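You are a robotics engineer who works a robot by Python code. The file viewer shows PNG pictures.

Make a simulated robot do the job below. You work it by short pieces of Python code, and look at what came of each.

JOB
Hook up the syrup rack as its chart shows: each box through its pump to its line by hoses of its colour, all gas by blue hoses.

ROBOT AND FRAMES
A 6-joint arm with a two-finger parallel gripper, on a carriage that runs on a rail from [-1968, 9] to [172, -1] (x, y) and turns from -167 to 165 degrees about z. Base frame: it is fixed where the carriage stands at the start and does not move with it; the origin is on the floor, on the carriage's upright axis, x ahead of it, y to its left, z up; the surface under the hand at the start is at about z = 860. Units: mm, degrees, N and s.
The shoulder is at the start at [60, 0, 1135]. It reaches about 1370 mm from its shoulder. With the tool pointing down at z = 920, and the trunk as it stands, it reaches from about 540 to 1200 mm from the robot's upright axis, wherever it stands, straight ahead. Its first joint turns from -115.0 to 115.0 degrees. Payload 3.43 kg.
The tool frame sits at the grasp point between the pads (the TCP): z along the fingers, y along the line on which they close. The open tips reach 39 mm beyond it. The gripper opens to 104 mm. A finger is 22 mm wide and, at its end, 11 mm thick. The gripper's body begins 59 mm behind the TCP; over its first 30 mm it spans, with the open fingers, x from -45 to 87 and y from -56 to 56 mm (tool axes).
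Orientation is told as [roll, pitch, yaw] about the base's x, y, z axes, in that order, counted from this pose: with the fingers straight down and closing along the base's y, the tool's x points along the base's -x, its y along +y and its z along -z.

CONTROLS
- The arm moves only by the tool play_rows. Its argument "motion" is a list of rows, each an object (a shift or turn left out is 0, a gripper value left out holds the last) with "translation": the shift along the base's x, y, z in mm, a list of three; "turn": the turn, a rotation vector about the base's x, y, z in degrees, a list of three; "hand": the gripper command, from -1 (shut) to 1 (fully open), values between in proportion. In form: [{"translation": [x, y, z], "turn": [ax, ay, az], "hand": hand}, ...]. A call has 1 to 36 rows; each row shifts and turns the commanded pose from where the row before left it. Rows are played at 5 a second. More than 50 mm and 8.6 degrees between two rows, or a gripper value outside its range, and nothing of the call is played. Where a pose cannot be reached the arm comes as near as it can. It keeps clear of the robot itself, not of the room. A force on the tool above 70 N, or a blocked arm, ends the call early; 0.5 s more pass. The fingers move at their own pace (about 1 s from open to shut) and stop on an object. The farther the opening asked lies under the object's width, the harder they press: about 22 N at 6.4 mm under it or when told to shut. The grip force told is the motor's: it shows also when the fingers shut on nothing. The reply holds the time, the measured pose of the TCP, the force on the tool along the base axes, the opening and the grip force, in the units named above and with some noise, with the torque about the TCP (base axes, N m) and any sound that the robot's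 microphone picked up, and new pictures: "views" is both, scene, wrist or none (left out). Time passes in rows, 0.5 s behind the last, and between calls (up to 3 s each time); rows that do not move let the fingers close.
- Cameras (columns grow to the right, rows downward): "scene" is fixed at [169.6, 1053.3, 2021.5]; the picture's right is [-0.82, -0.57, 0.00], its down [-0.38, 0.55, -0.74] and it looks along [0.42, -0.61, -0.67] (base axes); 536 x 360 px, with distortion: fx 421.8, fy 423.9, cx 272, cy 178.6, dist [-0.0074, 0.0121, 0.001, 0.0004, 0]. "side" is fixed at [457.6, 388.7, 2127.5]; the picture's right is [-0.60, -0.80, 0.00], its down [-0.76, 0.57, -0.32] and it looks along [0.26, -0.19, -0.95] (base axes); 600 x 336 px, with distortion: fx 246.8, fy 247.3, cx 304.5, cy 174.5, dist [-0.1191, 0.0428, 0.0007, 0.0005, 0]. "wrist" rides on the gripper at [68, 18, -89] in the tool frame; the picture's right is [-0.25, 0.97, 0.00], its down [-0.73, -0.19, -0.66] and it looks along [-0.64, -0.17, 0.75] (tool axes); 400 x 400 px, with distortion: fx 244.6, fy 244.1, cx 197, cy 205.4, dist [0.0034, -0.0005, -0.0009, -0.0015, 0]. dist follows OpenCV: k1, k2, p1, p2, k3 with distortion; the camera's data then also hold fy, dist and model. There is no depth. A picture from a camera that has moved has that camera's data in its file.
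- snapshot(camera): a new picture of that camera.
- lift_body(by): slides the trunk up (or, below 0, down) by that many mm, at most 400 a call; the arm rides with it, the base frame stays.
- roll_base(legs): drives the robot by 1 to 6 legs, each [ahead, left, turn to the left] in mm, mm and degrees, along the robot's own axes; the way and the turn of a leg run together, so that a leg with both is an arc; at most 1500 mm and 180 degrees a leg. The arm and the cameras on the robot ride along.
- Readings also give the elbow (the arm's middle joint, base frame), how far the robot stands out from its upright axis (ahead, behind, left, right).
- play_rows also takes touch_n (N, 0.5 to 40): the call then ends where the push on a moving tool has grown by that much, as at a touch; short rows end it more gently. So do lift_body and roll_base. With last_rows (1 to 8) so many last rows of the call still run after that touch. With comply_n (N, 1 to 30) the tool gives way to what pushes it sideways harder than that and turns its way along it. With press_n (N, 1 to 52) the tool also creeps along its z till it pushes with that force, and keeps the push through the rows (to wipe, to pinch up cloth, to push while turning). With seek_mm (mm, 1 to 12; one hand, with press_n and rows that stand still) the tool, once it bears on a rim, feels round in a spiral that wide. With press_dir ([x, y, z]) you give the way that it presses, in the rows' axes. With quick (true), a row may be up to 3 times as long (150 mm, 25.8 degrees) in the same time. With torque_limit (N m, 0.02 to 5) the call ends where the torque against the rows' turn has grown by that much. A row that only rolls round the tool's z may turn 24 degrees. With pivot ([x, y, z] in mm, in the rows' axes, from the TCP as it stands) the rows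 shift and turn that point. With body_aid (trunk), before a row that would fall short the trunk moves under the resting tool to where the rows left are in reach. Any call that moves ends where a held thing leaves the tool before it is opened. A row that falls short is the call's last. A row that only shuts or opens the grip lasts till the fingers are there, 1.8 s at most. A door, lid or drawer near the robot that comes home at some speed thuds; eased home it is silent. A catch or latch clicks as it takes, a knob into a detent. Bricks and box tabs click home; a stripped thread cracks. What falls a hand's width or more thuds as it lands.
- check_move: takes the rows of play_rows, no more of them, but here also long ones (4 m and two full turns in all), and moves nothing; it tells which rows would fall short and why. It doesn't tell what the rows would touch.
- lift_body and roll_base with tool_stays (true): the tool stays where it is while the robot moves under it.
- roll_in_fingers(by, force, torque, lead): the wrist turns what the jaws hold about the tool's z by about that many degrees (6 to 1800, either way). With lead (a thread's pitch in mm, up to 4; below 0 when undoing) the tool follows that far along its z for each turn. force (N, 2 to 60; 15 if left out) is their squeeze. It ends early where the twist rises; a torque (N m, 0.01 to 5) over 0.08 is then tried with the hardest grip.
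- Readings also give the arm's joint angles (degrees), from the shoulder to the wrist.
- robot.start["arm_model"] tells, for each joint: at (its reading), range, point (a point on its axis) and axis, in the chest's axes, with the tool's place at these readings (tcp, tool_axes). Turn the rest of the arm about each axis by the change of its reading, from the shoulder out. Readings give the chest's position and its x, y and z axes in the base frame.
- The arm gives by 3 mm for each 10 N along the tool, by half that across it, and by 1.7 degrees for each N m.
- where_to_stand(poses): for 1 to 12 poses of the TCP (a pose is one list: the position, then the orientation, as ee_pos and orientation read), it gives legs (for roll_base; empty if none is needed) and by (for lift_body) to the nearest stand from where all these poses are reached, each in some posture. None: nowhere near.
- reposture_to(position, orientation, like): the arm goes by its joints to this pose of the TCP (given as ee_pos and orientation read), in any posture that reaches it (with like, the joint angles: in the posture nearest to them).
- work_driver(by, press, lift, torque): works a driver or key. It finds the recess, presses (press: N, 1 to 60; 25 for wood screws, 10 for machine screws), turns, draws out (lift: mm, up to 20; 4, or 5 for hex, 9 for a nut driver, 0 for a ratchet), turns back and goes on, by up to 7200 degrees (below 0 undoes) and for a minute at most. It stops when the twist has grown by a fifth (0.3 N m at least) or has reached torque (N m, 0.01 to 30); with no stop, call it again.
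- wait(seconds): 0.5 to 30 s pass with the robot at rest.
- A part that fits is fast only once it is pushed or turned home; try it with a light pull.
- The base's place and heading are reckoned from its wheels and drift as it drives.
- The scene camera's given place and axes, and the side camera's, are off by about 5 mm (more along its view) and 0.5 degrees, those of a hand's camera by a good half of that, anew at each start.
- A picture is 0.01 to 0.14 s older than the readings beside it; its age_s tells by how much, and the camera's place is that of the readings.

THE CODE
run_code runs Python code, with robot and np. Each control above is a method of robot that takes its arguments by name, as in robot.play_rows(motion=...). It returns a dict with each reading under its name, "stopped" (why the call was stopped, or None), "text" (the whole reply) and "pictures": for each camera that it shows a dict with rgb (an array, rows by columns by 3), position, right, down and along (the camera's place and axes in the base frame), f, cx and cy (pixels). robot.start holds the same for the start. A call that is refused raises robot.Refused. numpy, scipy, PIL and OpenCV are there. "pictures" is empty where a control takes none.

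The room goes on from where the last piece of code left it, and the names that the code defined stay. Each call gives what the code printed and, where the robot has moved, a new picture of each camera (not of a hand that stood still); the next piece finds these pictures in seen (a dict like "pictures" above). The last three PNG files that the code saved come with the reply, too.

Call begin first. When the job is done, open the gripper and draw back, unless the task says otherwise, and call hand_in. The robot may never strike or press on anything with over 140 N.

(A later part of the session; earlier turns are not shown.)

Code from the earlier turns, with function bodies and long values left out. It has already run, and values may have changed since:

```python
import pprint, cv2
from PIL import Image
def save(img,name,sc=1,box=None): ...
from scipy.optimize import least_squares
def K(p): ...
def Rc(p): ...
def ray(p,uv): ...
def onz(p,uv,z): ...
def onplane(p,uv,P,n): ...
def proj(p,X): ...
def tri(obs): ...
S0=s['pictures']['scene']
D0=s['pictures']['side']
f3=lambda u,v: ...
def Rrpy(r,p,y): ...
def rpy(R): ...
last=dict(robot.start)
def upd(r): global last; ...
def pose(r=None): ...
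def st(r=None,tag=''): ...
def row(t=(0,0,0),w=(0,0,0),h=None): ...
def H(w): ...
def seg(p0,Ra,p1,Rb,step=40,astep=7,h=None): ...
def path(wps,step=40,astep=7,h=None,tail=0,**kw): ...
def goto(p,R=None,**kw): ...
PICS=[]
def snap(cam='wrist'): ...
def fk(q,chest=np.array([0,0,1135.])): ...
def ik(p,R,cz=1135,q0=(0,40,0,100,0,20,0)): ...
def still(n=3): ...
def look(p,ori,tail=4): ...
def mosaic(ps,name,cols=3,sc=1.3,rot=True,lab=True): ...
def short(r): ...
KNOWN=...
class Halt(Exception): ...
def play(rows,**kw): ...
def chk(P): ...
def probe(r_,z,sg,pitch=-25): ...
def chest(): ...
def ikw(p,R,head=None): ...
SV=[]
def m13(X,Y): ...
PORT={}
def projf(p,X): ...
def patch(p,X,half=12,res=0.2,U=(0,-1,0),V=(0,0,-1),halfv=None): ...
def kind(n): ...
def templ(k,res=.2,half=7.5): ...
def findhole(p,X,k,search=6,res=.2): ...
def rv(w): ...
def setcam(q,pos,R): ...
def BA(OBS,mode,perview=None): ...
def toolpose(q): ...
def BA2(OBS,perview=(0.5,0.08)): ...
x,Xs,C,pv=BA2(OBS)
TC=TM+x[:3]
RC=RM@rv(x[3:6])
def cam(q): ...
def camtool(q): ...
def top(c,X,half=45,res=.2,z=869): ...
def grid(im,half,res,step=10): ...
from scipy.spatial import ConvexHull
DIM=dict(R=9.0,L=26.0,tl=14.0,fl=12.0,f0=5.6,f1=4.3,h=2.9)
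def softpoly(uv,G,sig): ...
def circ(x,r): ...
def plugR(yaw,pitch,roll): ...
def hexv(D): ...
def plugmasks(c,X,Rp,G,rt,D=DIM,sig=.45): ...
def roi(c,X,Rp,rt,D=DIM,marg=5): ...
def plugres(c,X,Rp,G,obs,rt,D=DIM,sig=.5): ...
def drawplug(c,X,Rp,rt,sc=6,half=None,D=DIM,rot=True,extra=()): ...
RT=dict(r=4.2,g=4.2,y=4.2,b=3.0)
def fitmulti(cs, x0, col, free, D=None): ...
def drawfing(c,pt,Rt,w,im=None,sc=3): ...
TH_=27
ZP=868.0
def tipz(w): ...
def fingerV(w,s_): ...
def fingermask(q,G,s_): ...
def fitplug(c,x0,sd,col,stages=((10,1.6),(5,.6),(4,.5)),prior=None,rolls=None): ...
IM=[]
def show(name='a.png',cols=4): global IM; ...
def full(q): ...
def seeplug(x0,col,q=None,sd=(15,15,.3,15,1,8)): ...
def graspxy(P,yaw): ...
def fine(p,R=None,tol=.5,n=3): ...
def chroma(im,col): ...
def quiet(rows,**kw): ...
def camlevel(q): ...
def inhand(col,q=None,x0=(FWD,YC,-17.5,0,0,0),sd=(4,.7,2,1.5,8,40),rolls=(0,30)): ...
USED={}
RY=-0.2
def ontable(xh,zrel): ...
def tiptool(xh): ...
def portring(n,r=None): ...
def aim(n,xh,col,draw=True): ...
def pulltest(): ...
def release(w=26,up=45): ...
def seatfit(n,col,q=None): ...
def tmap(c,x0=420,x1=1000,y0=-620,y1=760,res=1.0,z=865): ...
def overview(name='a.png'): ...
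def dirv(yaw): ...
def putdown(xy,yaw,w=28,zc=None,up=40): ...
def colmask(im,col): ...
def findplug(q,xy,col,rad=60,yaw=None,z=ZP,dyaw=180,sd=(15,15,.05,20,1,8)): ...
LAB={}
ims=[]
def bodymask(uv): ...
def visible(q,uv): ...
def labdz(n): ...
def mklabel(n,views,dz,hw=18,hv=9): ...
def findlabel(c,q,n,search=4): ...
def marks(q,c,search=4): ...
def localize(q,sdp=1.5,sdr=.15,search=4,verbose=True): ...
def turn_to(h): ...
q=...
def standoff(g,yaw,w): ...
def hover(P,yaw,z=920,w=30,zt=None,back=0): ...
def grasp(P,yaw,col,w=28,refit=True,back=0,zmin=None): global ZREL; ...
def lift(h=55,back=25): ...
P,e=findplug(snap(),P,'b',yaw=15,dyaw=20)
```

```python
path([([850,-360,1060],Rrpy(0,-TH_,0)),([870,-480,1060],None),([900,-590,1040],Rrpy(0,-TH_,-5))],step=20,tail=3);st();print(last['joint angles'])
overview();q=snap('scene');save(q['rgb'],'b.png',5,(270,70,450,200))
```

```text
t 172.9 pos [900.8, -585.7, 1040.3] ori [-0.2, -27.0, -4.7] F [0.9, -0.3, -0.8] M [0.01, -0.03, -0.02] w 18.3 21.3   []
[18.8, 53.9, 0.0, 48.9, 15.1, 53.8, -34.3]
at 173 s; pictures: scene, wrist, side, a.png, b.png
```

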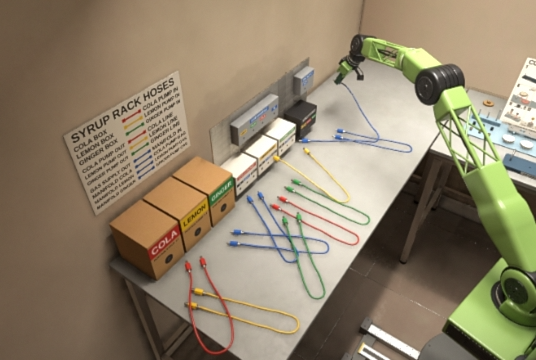

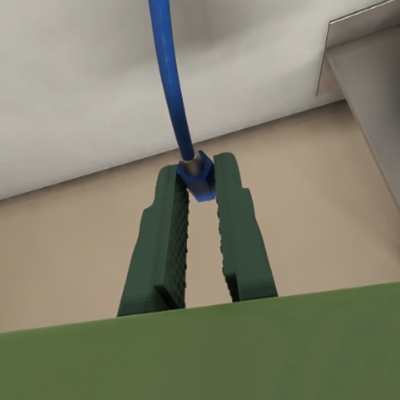

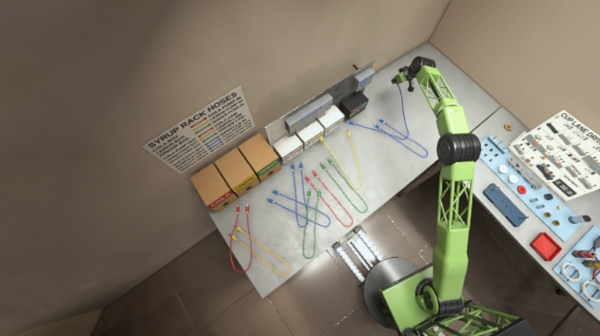

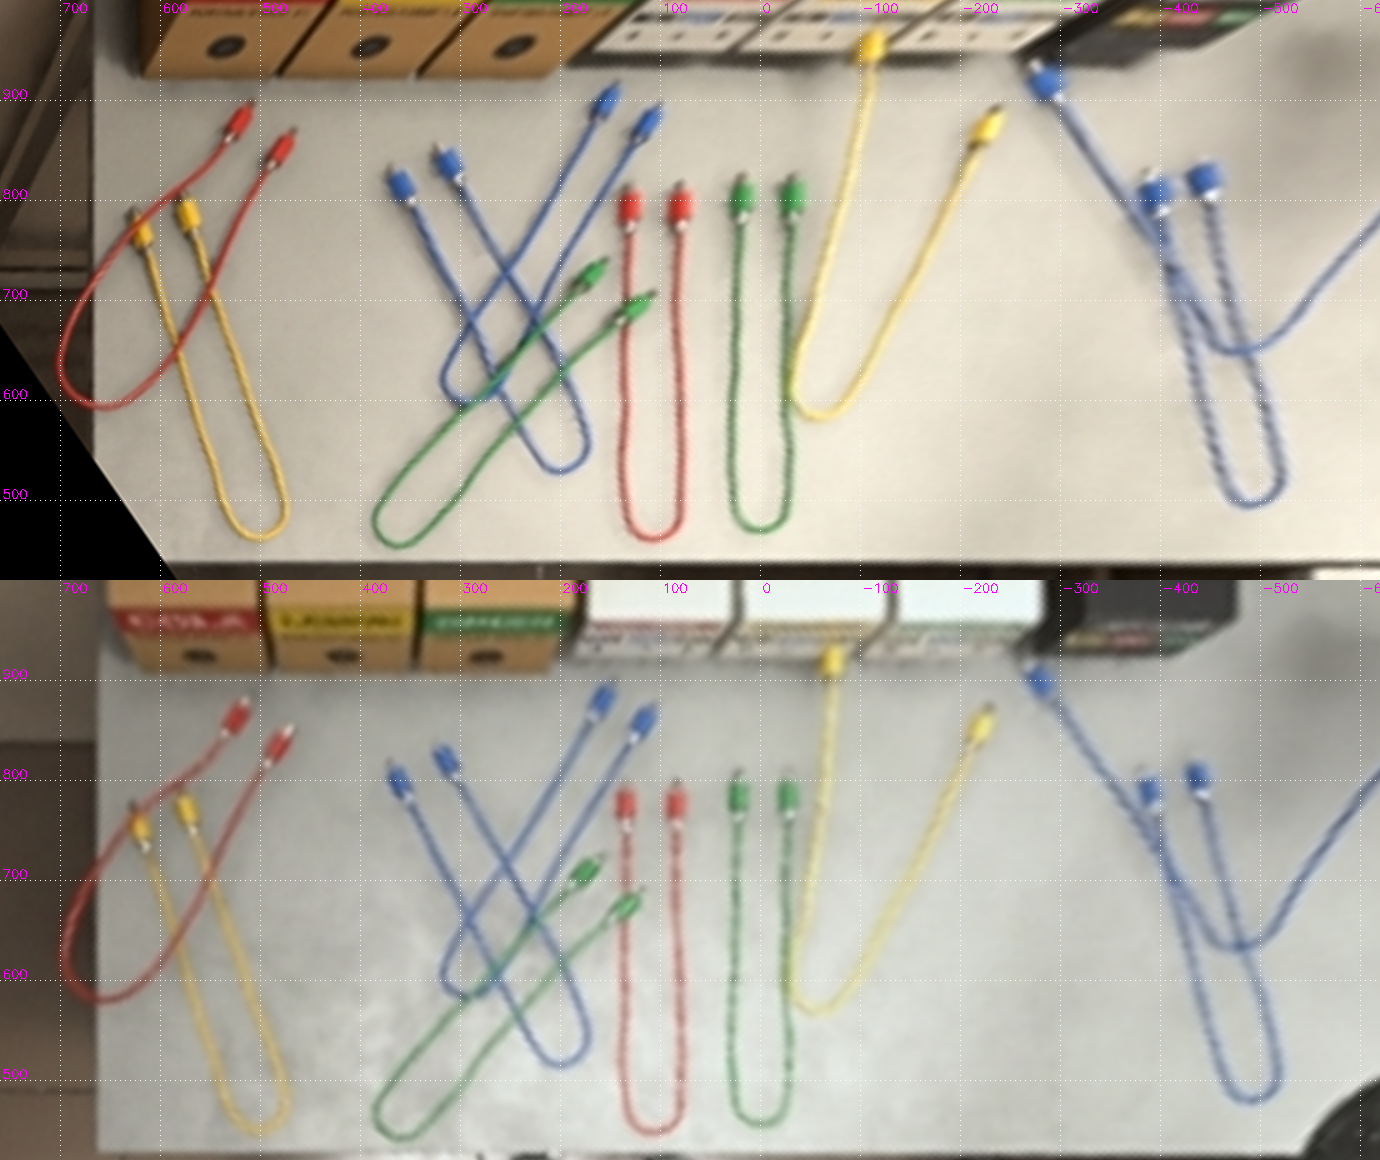

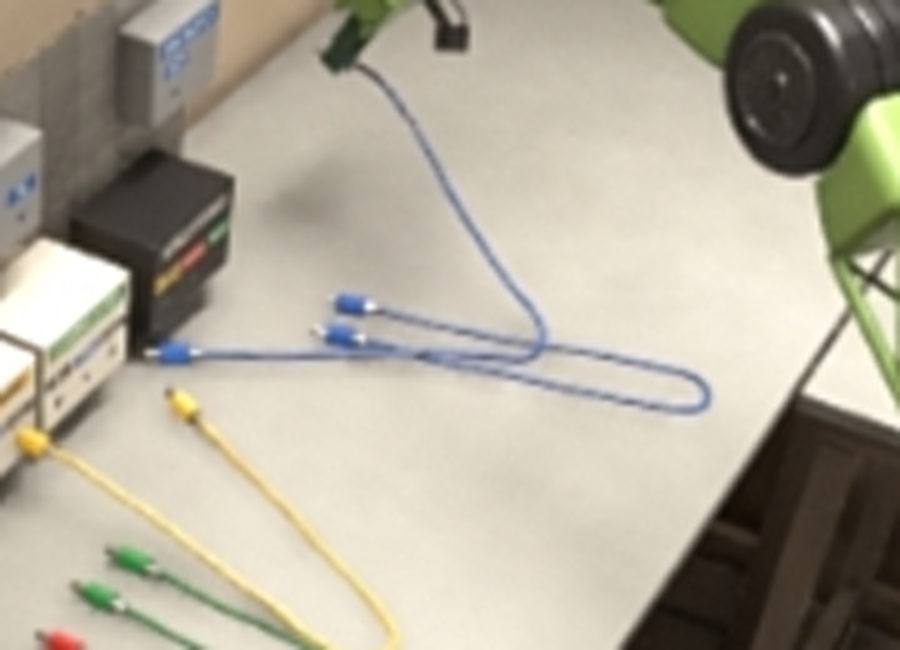

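```python
putdown((880,-575),-8,zc=960)
def pickview(xy,col,yaw=None,dyaw=180,z=1000,tyaw=None,rad=60):
    ty=tyaw if tyaw is not None else (0 if yaw is None else float(np.clip(yaw,-30,30)))
    g=np.array(xy[:2],float)-70*dirv(ty);g[0]=min(g[0],850);p,R=pose()
    wps=[([p[0],p[1],z],None)] if p[2]<z-10 else []
    path(wps+[([g[0],g[1],z],Rrpy(0,-TH_,ty))],h=H(60),tail=3)
    q=snap();return findplug(q,np.array(xy[:2],float),col,yaw=yaw,dyaw=dyaw,rad=rad)
P,e=pickview((900,-285),'b',30,40,tyaw=10);IM.append(full(PICS[-1]));show('b.png');overview()
```

```text
put [868.8, -574.8, 885.5] touch
plug [ 890.6 -299.5  868.    50.6   -1.9    7. ] err 0.058
at 182 s; pictures: scene, wrist, side, b.png, a.png
```

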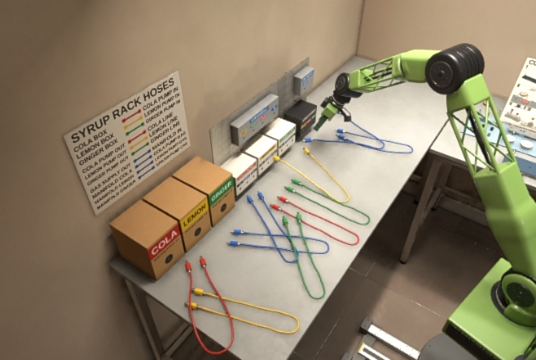

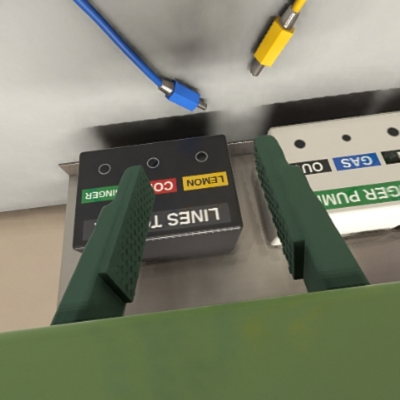

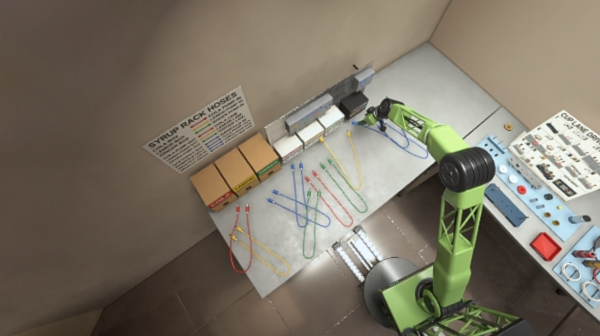

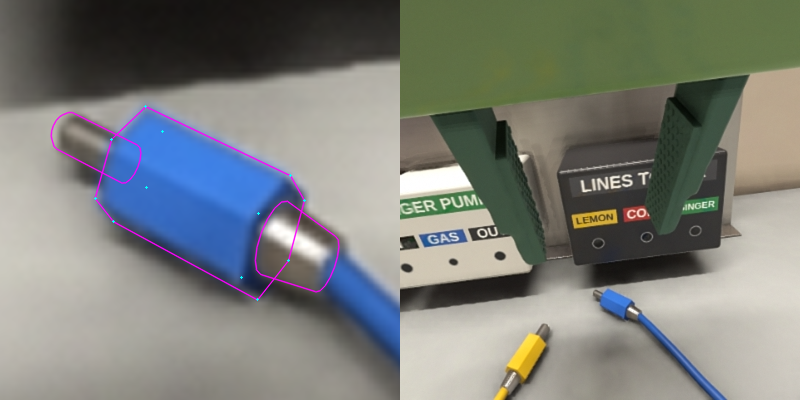

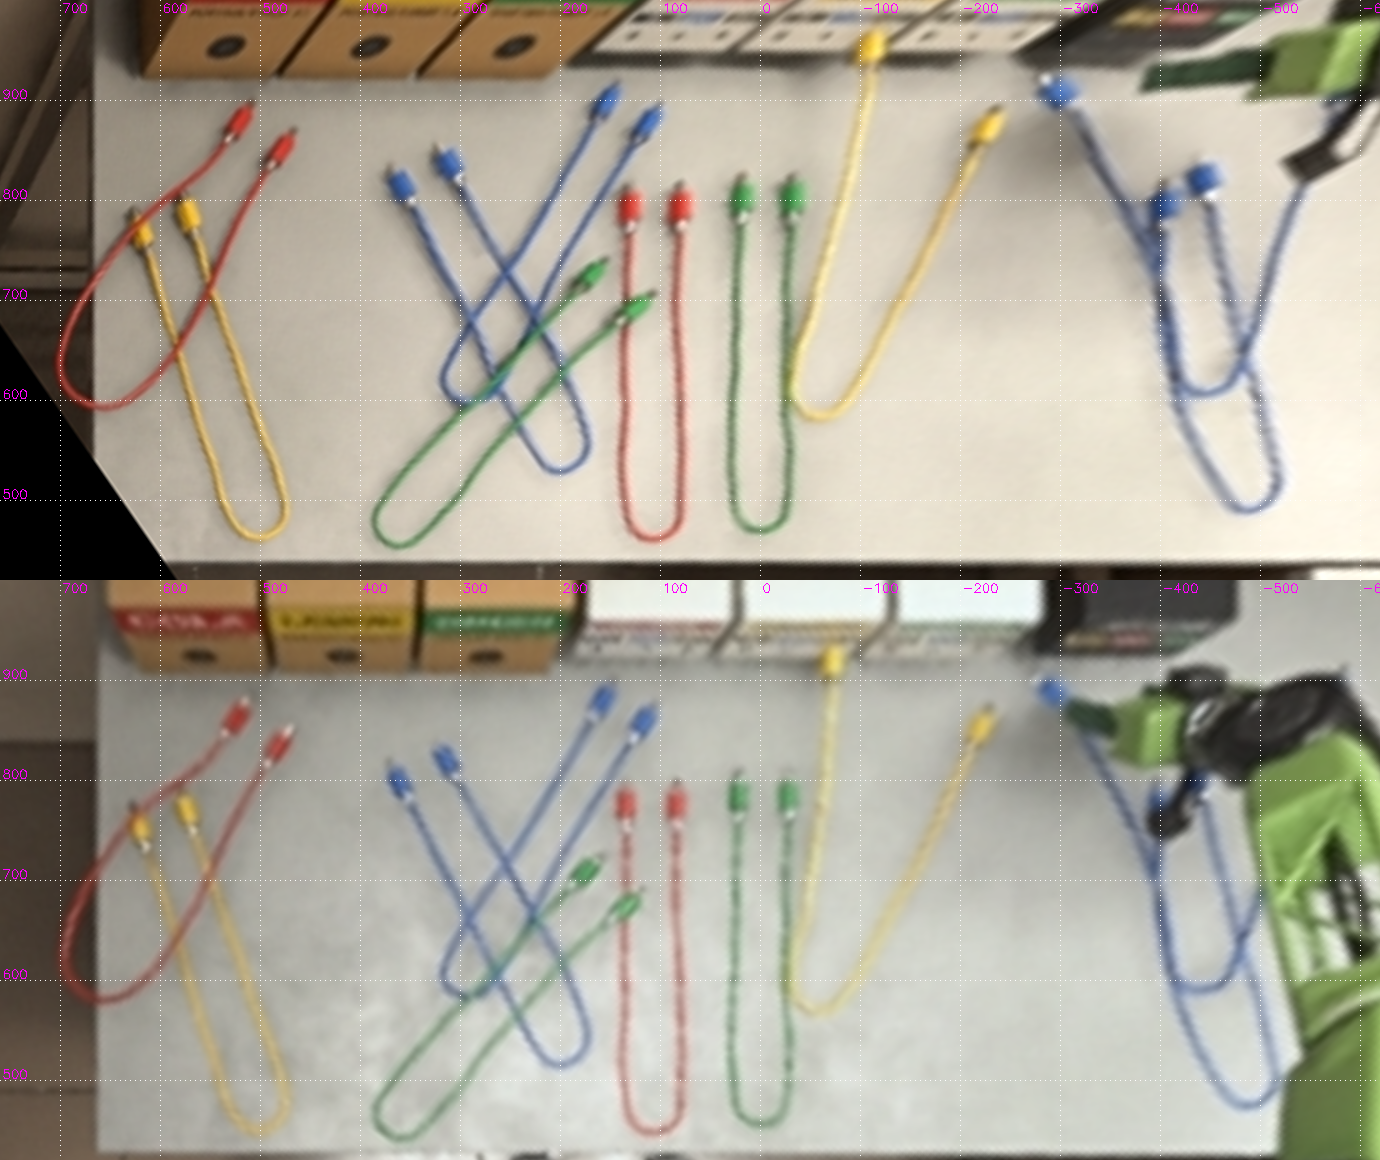

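```python
def boxover(c,pt,Rt,lo,hi,half=45,sc=8):
    u0=projf(c,pt+Rt@np.array([0,0,-70.]));M=np.array([[sc,0,half*sc-sc*u0[0]],[0,sc,half*sc-sc*u0[1]]])
    im=cv2.warpAffine(c['rgb'],M,(2*half*sc,2*half*sc),flags=cv2.INTER_CUBIC)
    V=np.array([[x,y,z] for x in(lo[0],hi[0]) for y in(lo[1],hi[1]) for z in(lo[2],hi[2])],float)
    uv=projf(c,V@Rt.T+pt)@M[:,:2].T+M[:,2]
    for i in range(8):
        for b in(1,2,4):
            if not i&b: cv2.line(im,tuple(int(t) for t in uv[i]),tuple(int(t) for t in uv[i|b]),(255,0,255),1,cv2.LINE_AA)
    for s_ in(-1,1):
        uv=projf(c,fingerV(last['grip_width'] if c is not S0 and c is not D0 else 104,s_)@Rt.T+pt)@M[:,:2].T+M[:,2];h=ConvexHull(uv);cv2.polylines(im,[uv[h.vertices].astype(np.int32)],True,(0,255,255),1)
    return im
p0=np.array(robot.start['ee_pos']);Rs=Rrpy(*robot.start['orientation']);p,R=pose()
ims=[boxover(S0,p0,Rs,(-45,-56,-120),(45,56,-59)),boxover(D0,p0,Rs,(-45,-56,-120),(45,56,-59)),boxover(PICS[-2],p,R,(-45,-56,-120),(45,56,-59)),boxover(PICS[-1],p,R,(-45,-56,-120),(45,56,-59))]
mosaic(ims,'a.png',2,1,rot=False)
```

```text
at 182 s; pictures: a.png
```

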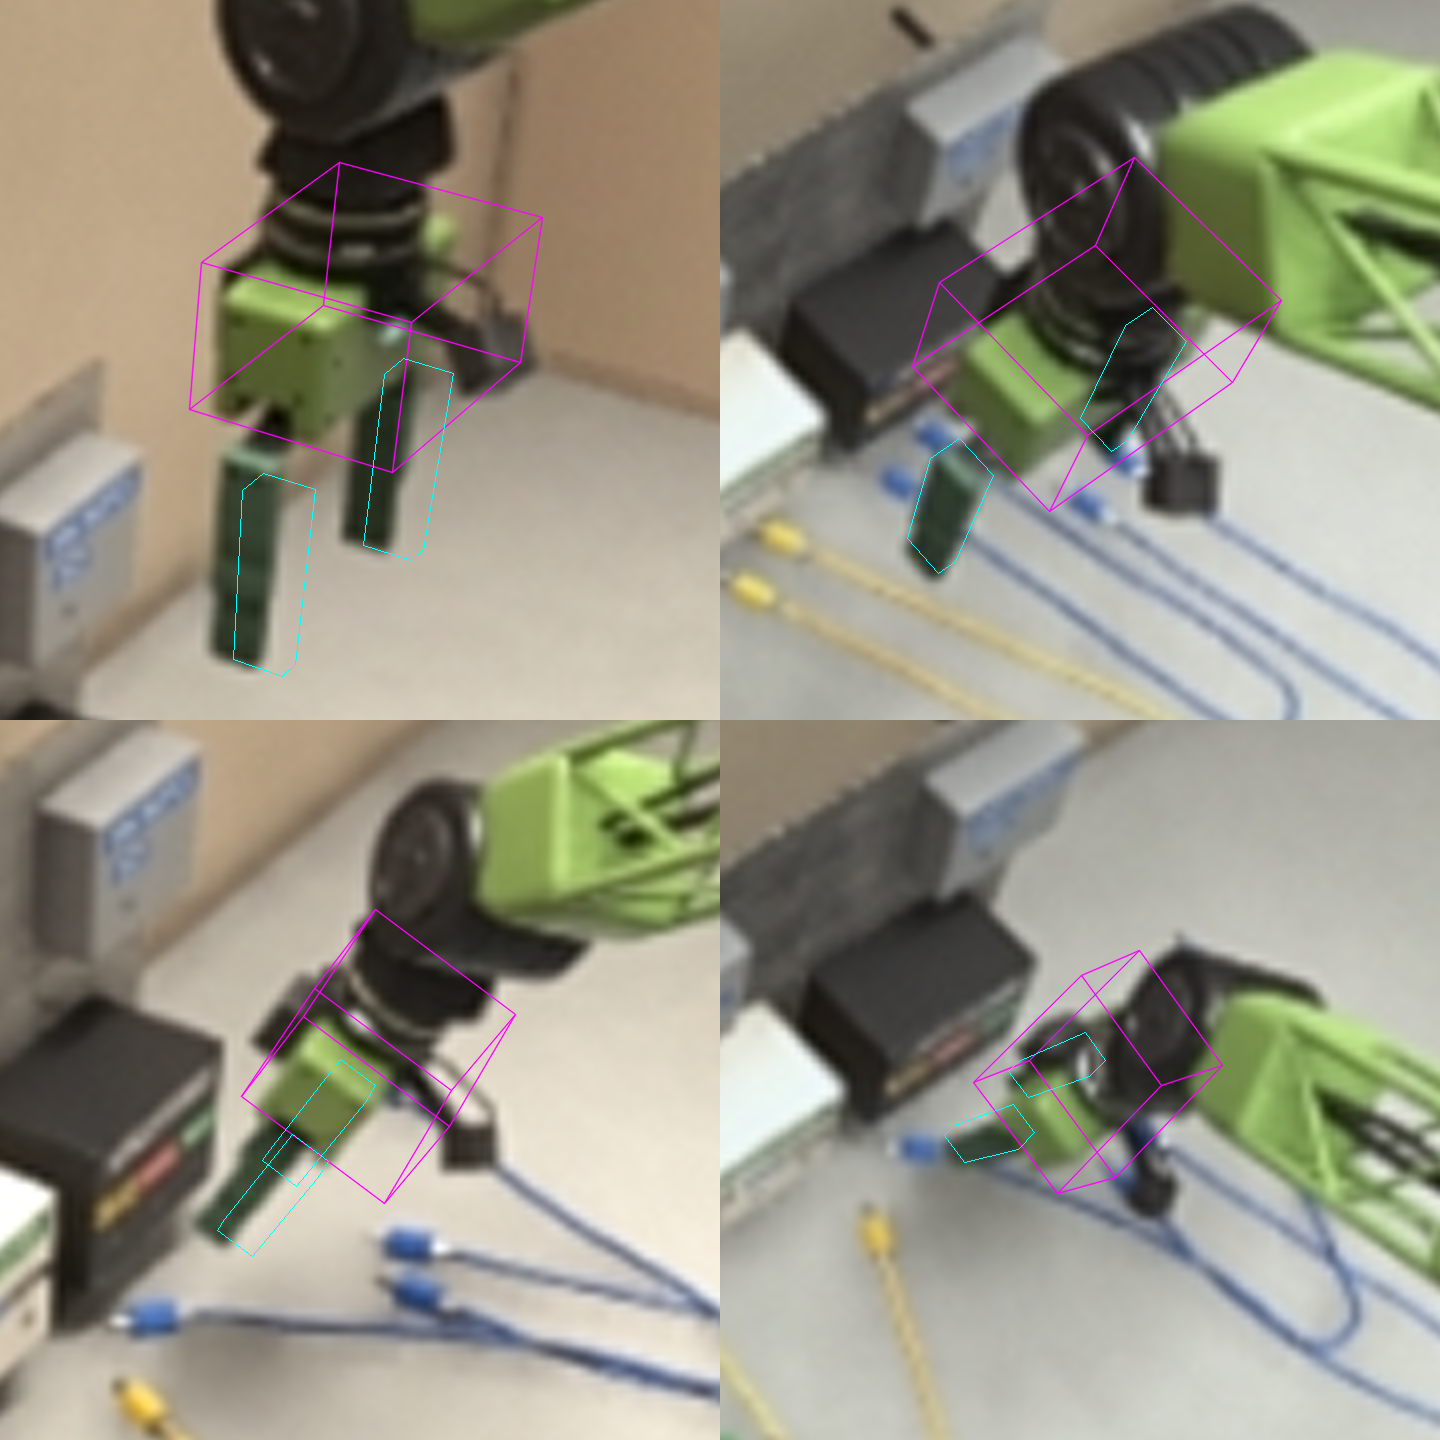

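```python
Xk=np.array([(882.2,-152,868),(785.8,-34.7,868),(861,110.2,868),(804.5,-444.2,868),(885.4,-294.6,868),PORT['mIN']]);Uk=np.array([f3(*u) for u in((876,474),(890,547),(782,587),(1020,393),(928,423),(826,343))])
s_=least_squares(lambda w:np.r_[(projf(setcam(S0,S0['position']+w[3:],Rc(S0)@rv(w[:3])),Xk)-Uk).ravel()/.4,w[:3]/.5,w[3:]/5],np.zeros(6));print(np.round(s_.x,2),s_.fun)
SW=s_.x
def fixc(q): return setcam(q,q['position']+SW[3:],Rc(q)@rv(SW[:3])) if q.get('cam')=='scene' else q
def overview(name='a.png'):
    a=snap('scene');b=snap('side');Image.fromarray(np.vstack([tmap(fixc(a),y0=-660,y1=720),tmap(b,y0=-660,y1=720)])).save(name)
hover(P,32,w=36)
P,e=findplug(snap(),P,'b',yaw=50,dyaw=20)
grasp(P,32,'b',w=36,refit=False);lift();IM.append(full(snap()))
path([([840,-400,990],Rrpy(0,-TH_,10)),([865,-510,980],Rrpy(0,-TH_,0))],step=20,tail=1)
putdown((880,-515),0,zc=950)
goto([760,-380,1080],Rrpy(0,-TH_,0),tail=2)
show('b.png');overview()
```

```text
[-0.1  0.4 -0.1 -1.5 -0.2  4.2] [ 1.   0.6  0.7 -0.   0.5 -0.   0.7  0.8 -1.4  0.8 -1.5 -2.1 -0.3  0.7 -0.3 -0.3 -0.   0.8]
plug [ 890.4 -299.   868.    48.    -1.8   -4.2] err 0.089
down 889.6 touch
grip t 190.3 pos [881.0, -304.2, 886.8] ori [-0.1, -27.1, 32.1] F [0.6, 0.6, 1.3] M [0.0, -0.02, 0.0] w 18.6 19.6   []
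put [869.2, -516.3, 886.0] touch
at 203 s; pictures: scene, wrist, side, b.png, a.png
```

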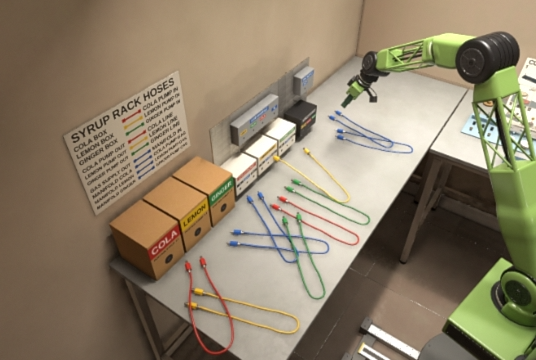

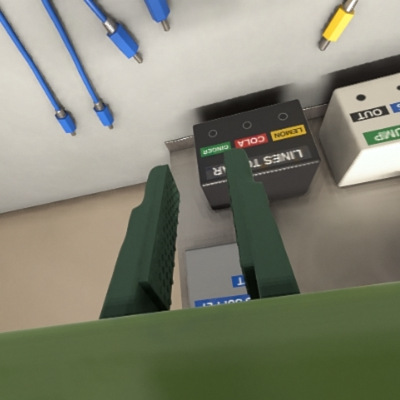

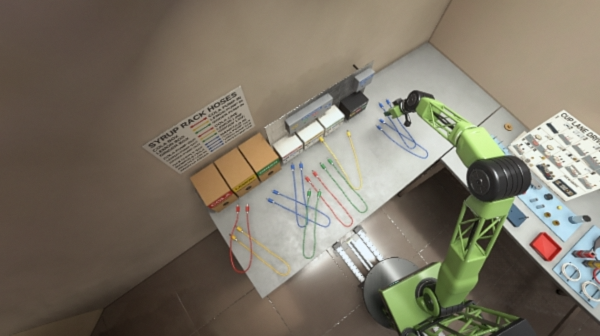

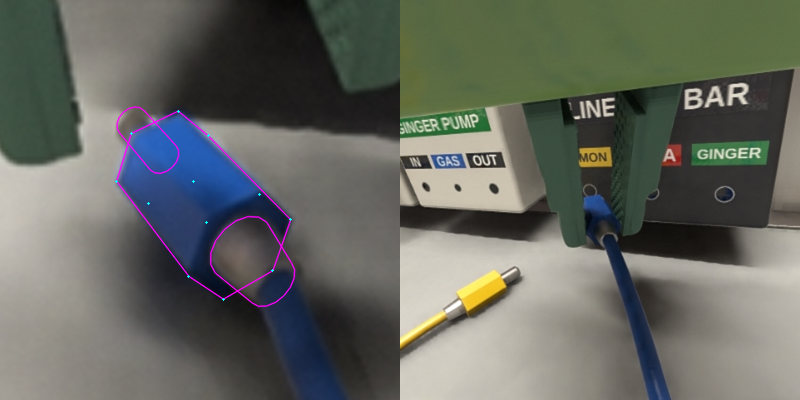

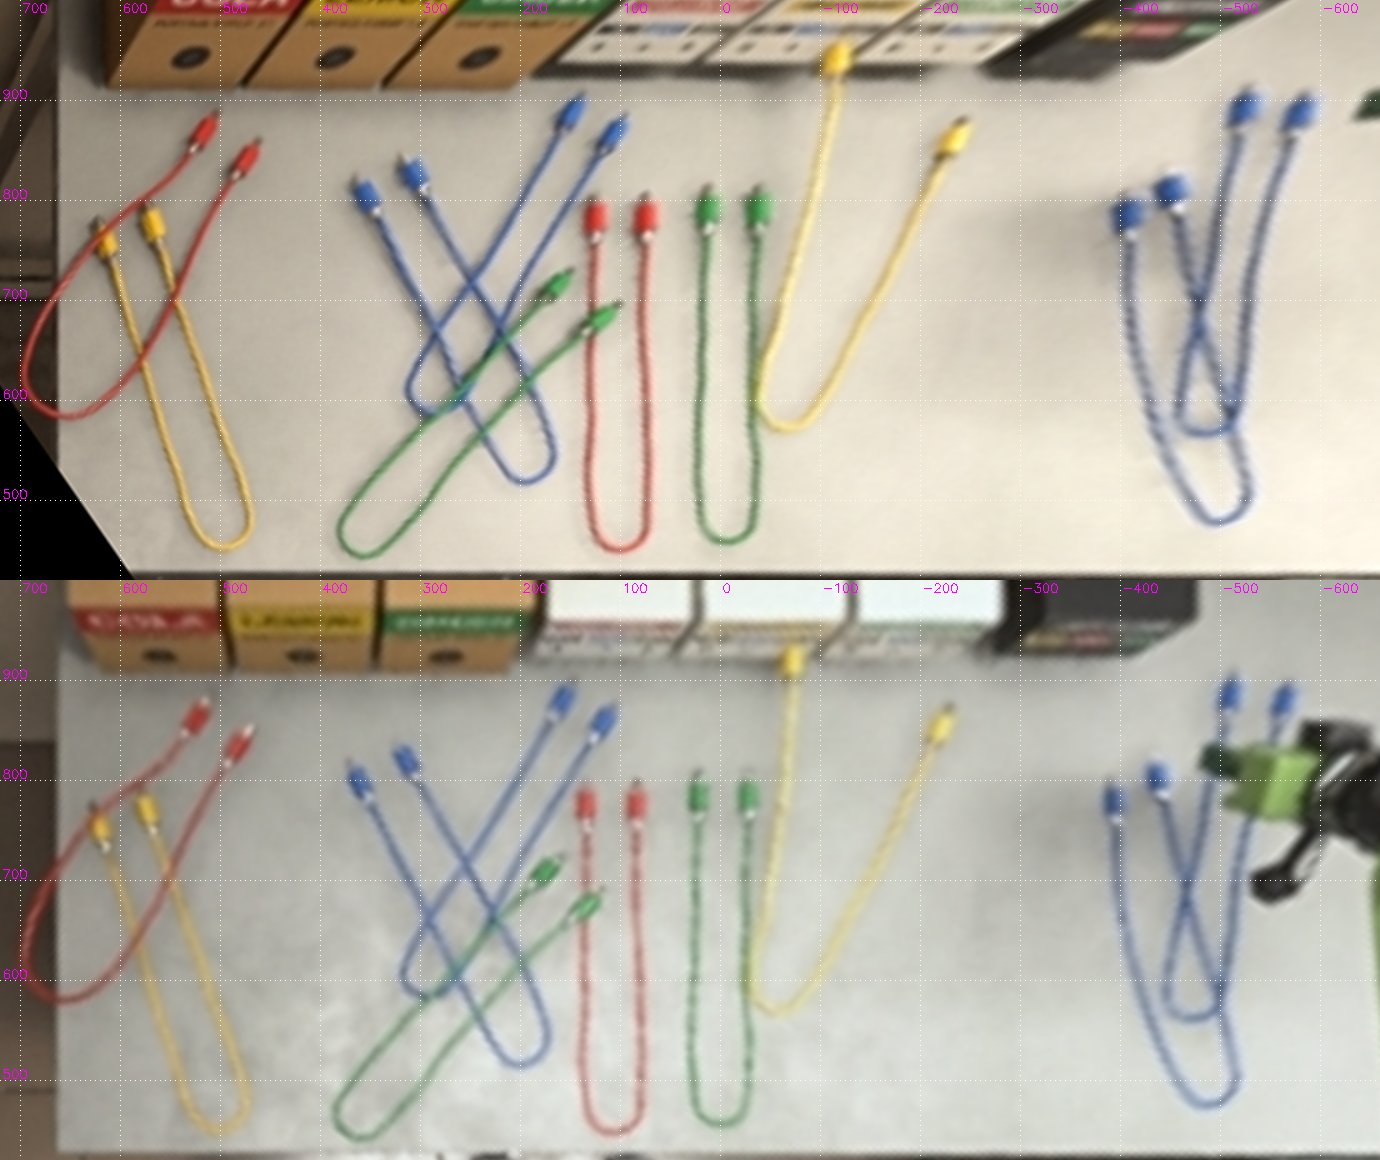

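```python
def handest(col,zrel=-17.6):
    x=inhand(col);raw=x.copy()
    pit=x[4]+2.0
    if abs(pit)<3.5:
        x,e=fitplug(camlevel(PICS[-1]),[*x[:3],0,0,x[5]],(4,.7,2,.3,.15,40),col,stages=((4,.5),));pit=0
    if PICS[-1]['w']<16.8: zrel+=.8
    x=ontable(x,zrel);x[3]=0;x[4]=pit;print('hand est',x);return x
def approach(n,xh,via=(),dist=24,step=25,touch=None):
    Ri=Rrpy(0,-TH_-xh[4],RY);tt,ax=tiptool(xh);pre=PORT[n]-Ri@tt+[-dist,0,0]
    wps=[(v[0],Ri if v[1] is None else v[1]) for v in via]+[(pre+[-12,0,35],Ri)]
    path(wps,step=step,tail=1)
    p,R=pose();r=quiet(seg(p,R,pre,Ri,step=8)+[row()]*2,touch_n=5)
    if r['stopped']: st();raise Halt('touch at approach')
    st(tag='pre')
def insert(n,col,xh,press=15,seek=3):
    e,k=aim(n,xh,col,draw=False)
    if k<2 or np.abs(e[1:]).max()>5: raise Halt('aim unsure')
    d=-e[0]-5;r=quiet([row((d/3,-e[1],-e[2]+.3)),row((d/3,0,0)),row((d/3,0,0)),row(),row()],touch_n=5)
    if r['stopped']: st();raise Halt('touch early')
    e,k=aim(n,xh,col)
    if k<2 or np.abs(e[1:]).max()>3: raise Halt('aim unsure')
    r=quiet([row((-e[0]-2.5,-e[1],-e[2]+.3)),row(),row()]);x0=r['ee_pos'][0]+2.5
    r=quiet([row()]*10,press_n=press,press_dir=[1,0,0],seek_mm=seek);st(tag='seek')
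    e,k=aim(n,xh,col);depth=e[0]
    ok=depth>11.5 and 'snap' in str(r.get('heard',''))
    print('depth',round(depth,1),'heard',r.get('heard'),'ok',ok)
    return ok
def finish(n,col,w=26):
    if not pulltest(): raise Halt('pull test failed')
    release(w);USED[n]=col;seatfit(n,col);IM.append(full(PICS[-1]))
P=np.array([852.5,-227.3,-25.5])
hover(P,-25);P,e=findplug(snap(),P,'y',yaw=-25,dyaw=20)
grasp(P,P[2],'y');lift();xh=handest('y')
approach('Llem',xh);xh=handest('y')
ok=insert('Llem','y',xh)
if ok: finish('Llem','y')
show()
```

```text
plug [ 852.5 -227.6  868.   -24.1   -2.2   -0.1] err 0.087
plug [ 853.6 -226.4  868.   -24.3   -1.5   -0.2] err 0.1
corr [2.  0.5]
down 887.1 touch
grip t 211.1 pos [845.2, -223.7, 887.1] ori [0.1, -27.1, -24.1] F [-0.7, 0.1, 0.2] M [0.0, 0.01, 0.01] w 18.3 20.5   []
inhand [ 14.8  -0.6 -21.1  -0.1  -7.6  -3. ] err 0.098 w 18.3
hand est [  8.6   0.4 -17.6   0.   -5.6  -3. ]
pre t 215.7 pos [856.6, -292.0, 939.5] ori [0.0, -21.2, 0.0] F [-0.4, -0.3, -0.1] M [0.03, -0.03, 0.0] w 18.3 20.2   []
inhand [ 14.5  -0.1 -20.9   1.1  -6.9  -2.5] err 0.122 w 18.3
hand est [  8.6   0.8 -17.6   0.   -4.9  -2.5]
loc gOUT Lgin d [-0.45, -0.37, 0.39, -0.08, -0.0, 0.03] res 0.2
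tip-port [-23.9  -1.8   2.2] axis yaw/pitch [ 0. -1.]
loc gOUT Lgin Lgin* d [0.61, -0.41, -0.11, -0.04, 0.0, 0.01] res 0.2
tip-port [-6.1 -0.  -0.2] axis yaw/pitch [ 0. -1.]
EXTRA {'the tool went since the first touch': [7.8, 0.3, 3.9]}
seek t 223.4 pos [888.2, -290.3, 942.8] ori [-0.9, -19.2, -0.2] F [-1.1, -1.7, 0.4] M [-0.07, -0.12, -0.09] w 18.3 20.5 STOP: stopped in row 10: it sank and bears again, or is held from two sides; the commanded pose is now the measured one []
loc gOUT Lgin Lgin* d [-0.35, 0.22, -0.22, -0.06, 0.01, 0.04] res 0.2
tip-port [6.9 0.2 3.6] axis yaw/pitch [-0.6 -3. ]
depth 6.9 heard None ok False
at 223 s; pictures: scene, wrist, side, a.png
```

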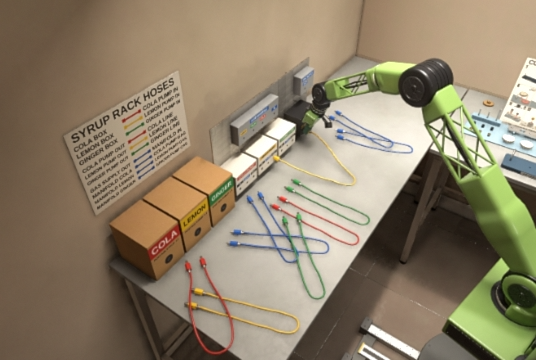

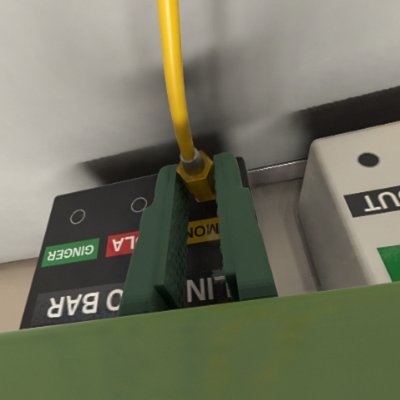

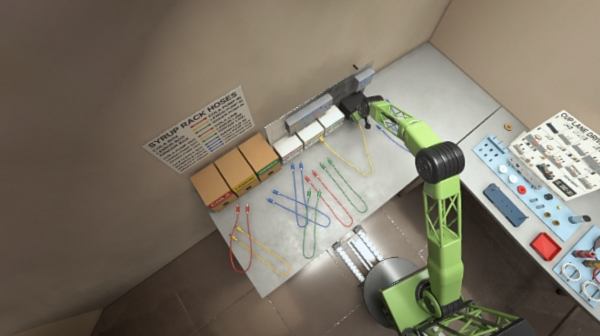

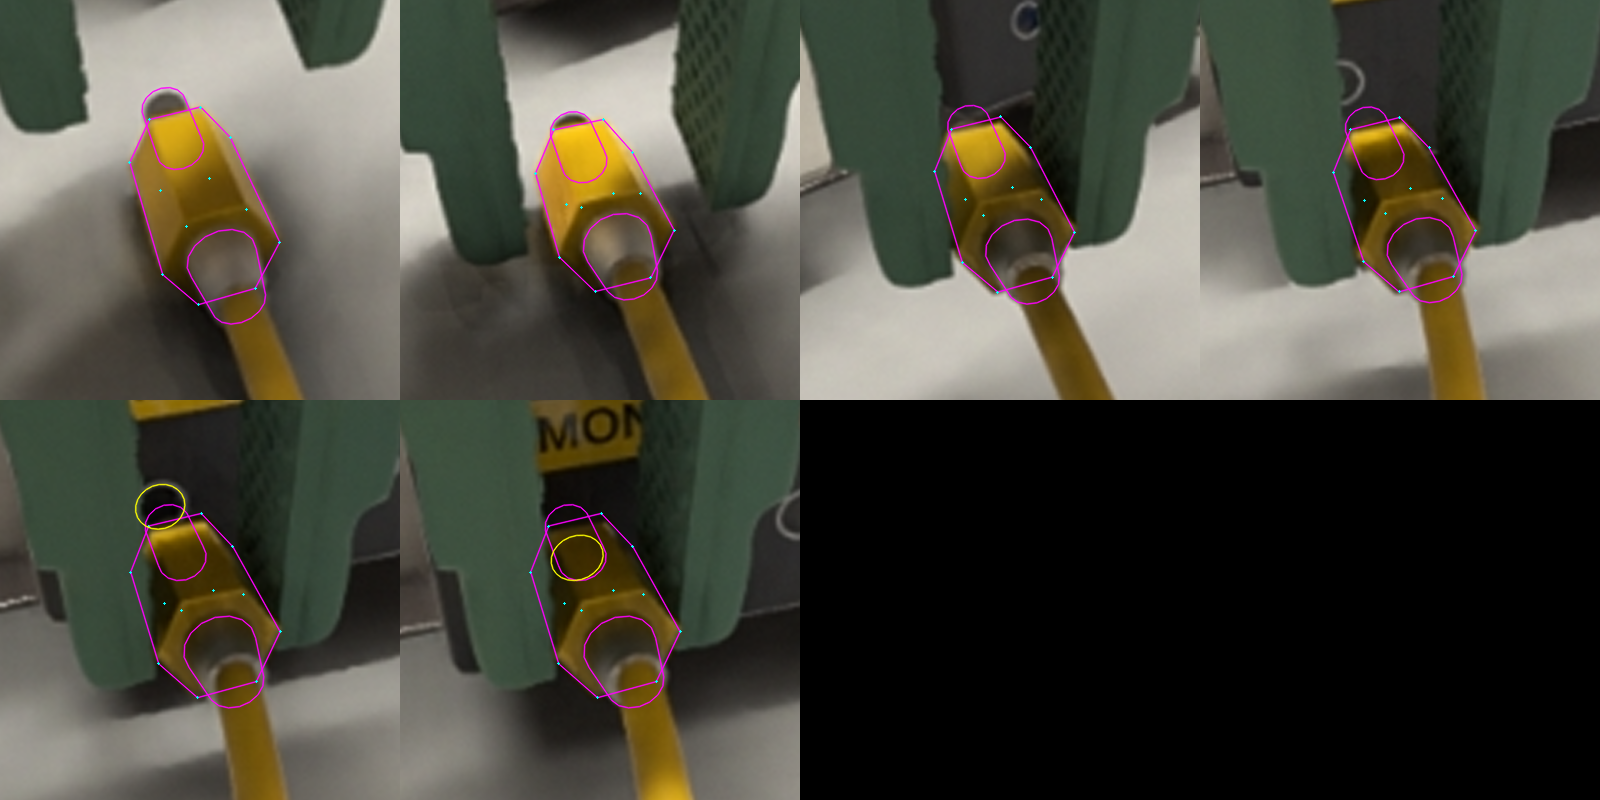

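```python
p,R=pose();pv=PORT['Llem']+[3,0,0]-p
for i in range(3):
    p,R=pose();pv=PORT['Llem']+[3,0,0]-p
    r=quiet([row(w=(0.15,-1.15,0))]*2+[row()]*3,pivot=[float(a) for a in pv]);st();print(r['mean force'])
r=quiet([row()]*10,press_n=15,press_dir=[1,0,0],seek_mm=1.5);st(tag='seek')
xh=np.array([10.5,.8,-18.3,0,0,-2.5]);e,k=aim('Llem',xh,'y');show()
```

```text
t 224.5 pos [886.6, -289.1, 940.6] ori [-0.5, -21.3, -0.4] F [-4.4, 1.0, 1.0] M [-0.01, -0.03, -0.05] w 18.3 19.7   []
[-4.3, -0.28, 1.39]
 t 225.6 pos [886.2, -289.9, 940.2] ori [-0.1, -23.5, -0.7] F [-1.5, -1.7, 1.4] M [-0.05, -0.04, -0.07] w 18.3 19.9   []
[-1.63, -1.23, 1.92]
 t 226.7 pos [885.5, -290.5, 938.6] ori [0.0, -26.0, -0.5] F [1.4, -1.3, 1.8] M [-0.03, -0.1, -0.06] w 18.3 20.4   []
[0.43, -1.49, 1.56]
EXTRA {'the tool went since the first touch': [8.1, -1.2, -0.2], 'heard': 'snap'}
seek t 243.7 pos [893.8, -292.1, 938.1] ori [2.6, -20.3, -0.5] F [-1.4, -1.5, -0.8] M [-0.03, 0.04, -0.08] w 18.3 20.9 STOP: stopped in row 10: it sank and bears again, or is held from two sides; the commanded pose is now the measured one [('heard', 'snap')]
loc gOUT Lgin Lgin* d [0.25, 0.76, 0.12, -0.01, -0.01, 0.03] res 0.2
tip-port [15.3  0.4 -2.7] axis yaw/pitch [ 0.7 -6.7]
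at 244 s; pictures: scene, wrist, side, a.png
```

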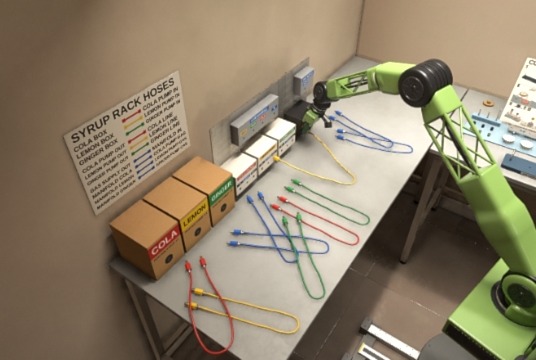

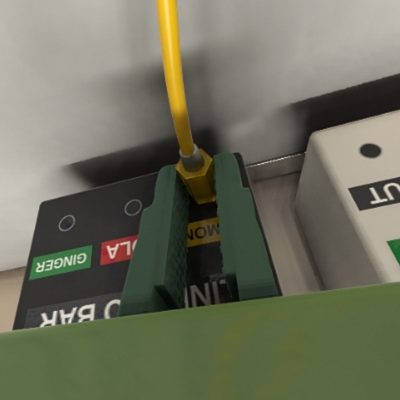

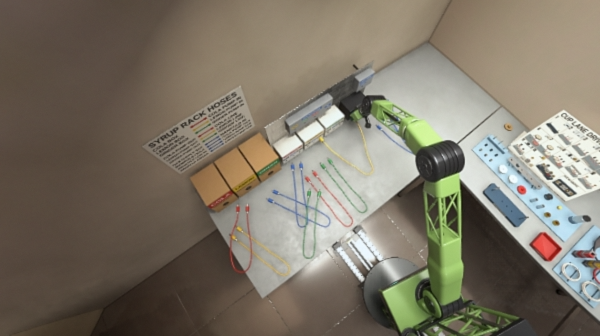

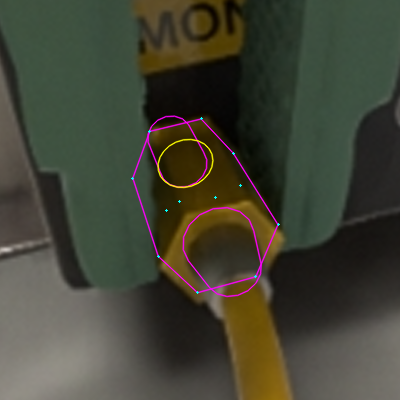

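```python
def release(w=26,up=45):
    quiet([row((-.8,0,1),h=H(w)),row()])
    r=quiet([row((-2,0,3)),row((-3,0,8)),row((-5,0,12))],touch_n=6)
    if r['stopped']: st();raise Halt('touch on release')
    quiet([row((-15,0,up/2)),row((-25,0,up/2)),row(),row()])
finish('Llem','y');show('b.png')
goto([760,-250,1100],Rrpy(0,-TH_,0),tail=2);overview()
```

```text
pull: F [6.79, -0.6, 0.74] dx -0.1
back [893.8, -292.2, 938.1] [-0.07, 0.83, 0.05]
seat Llem gap -2.5 dy,dz [-0.2  0. ] ang [ 0.8 -8.7 -2.1] 0.13
at 250 s; pictures: scene, wrist, side, b.png, a.png
```

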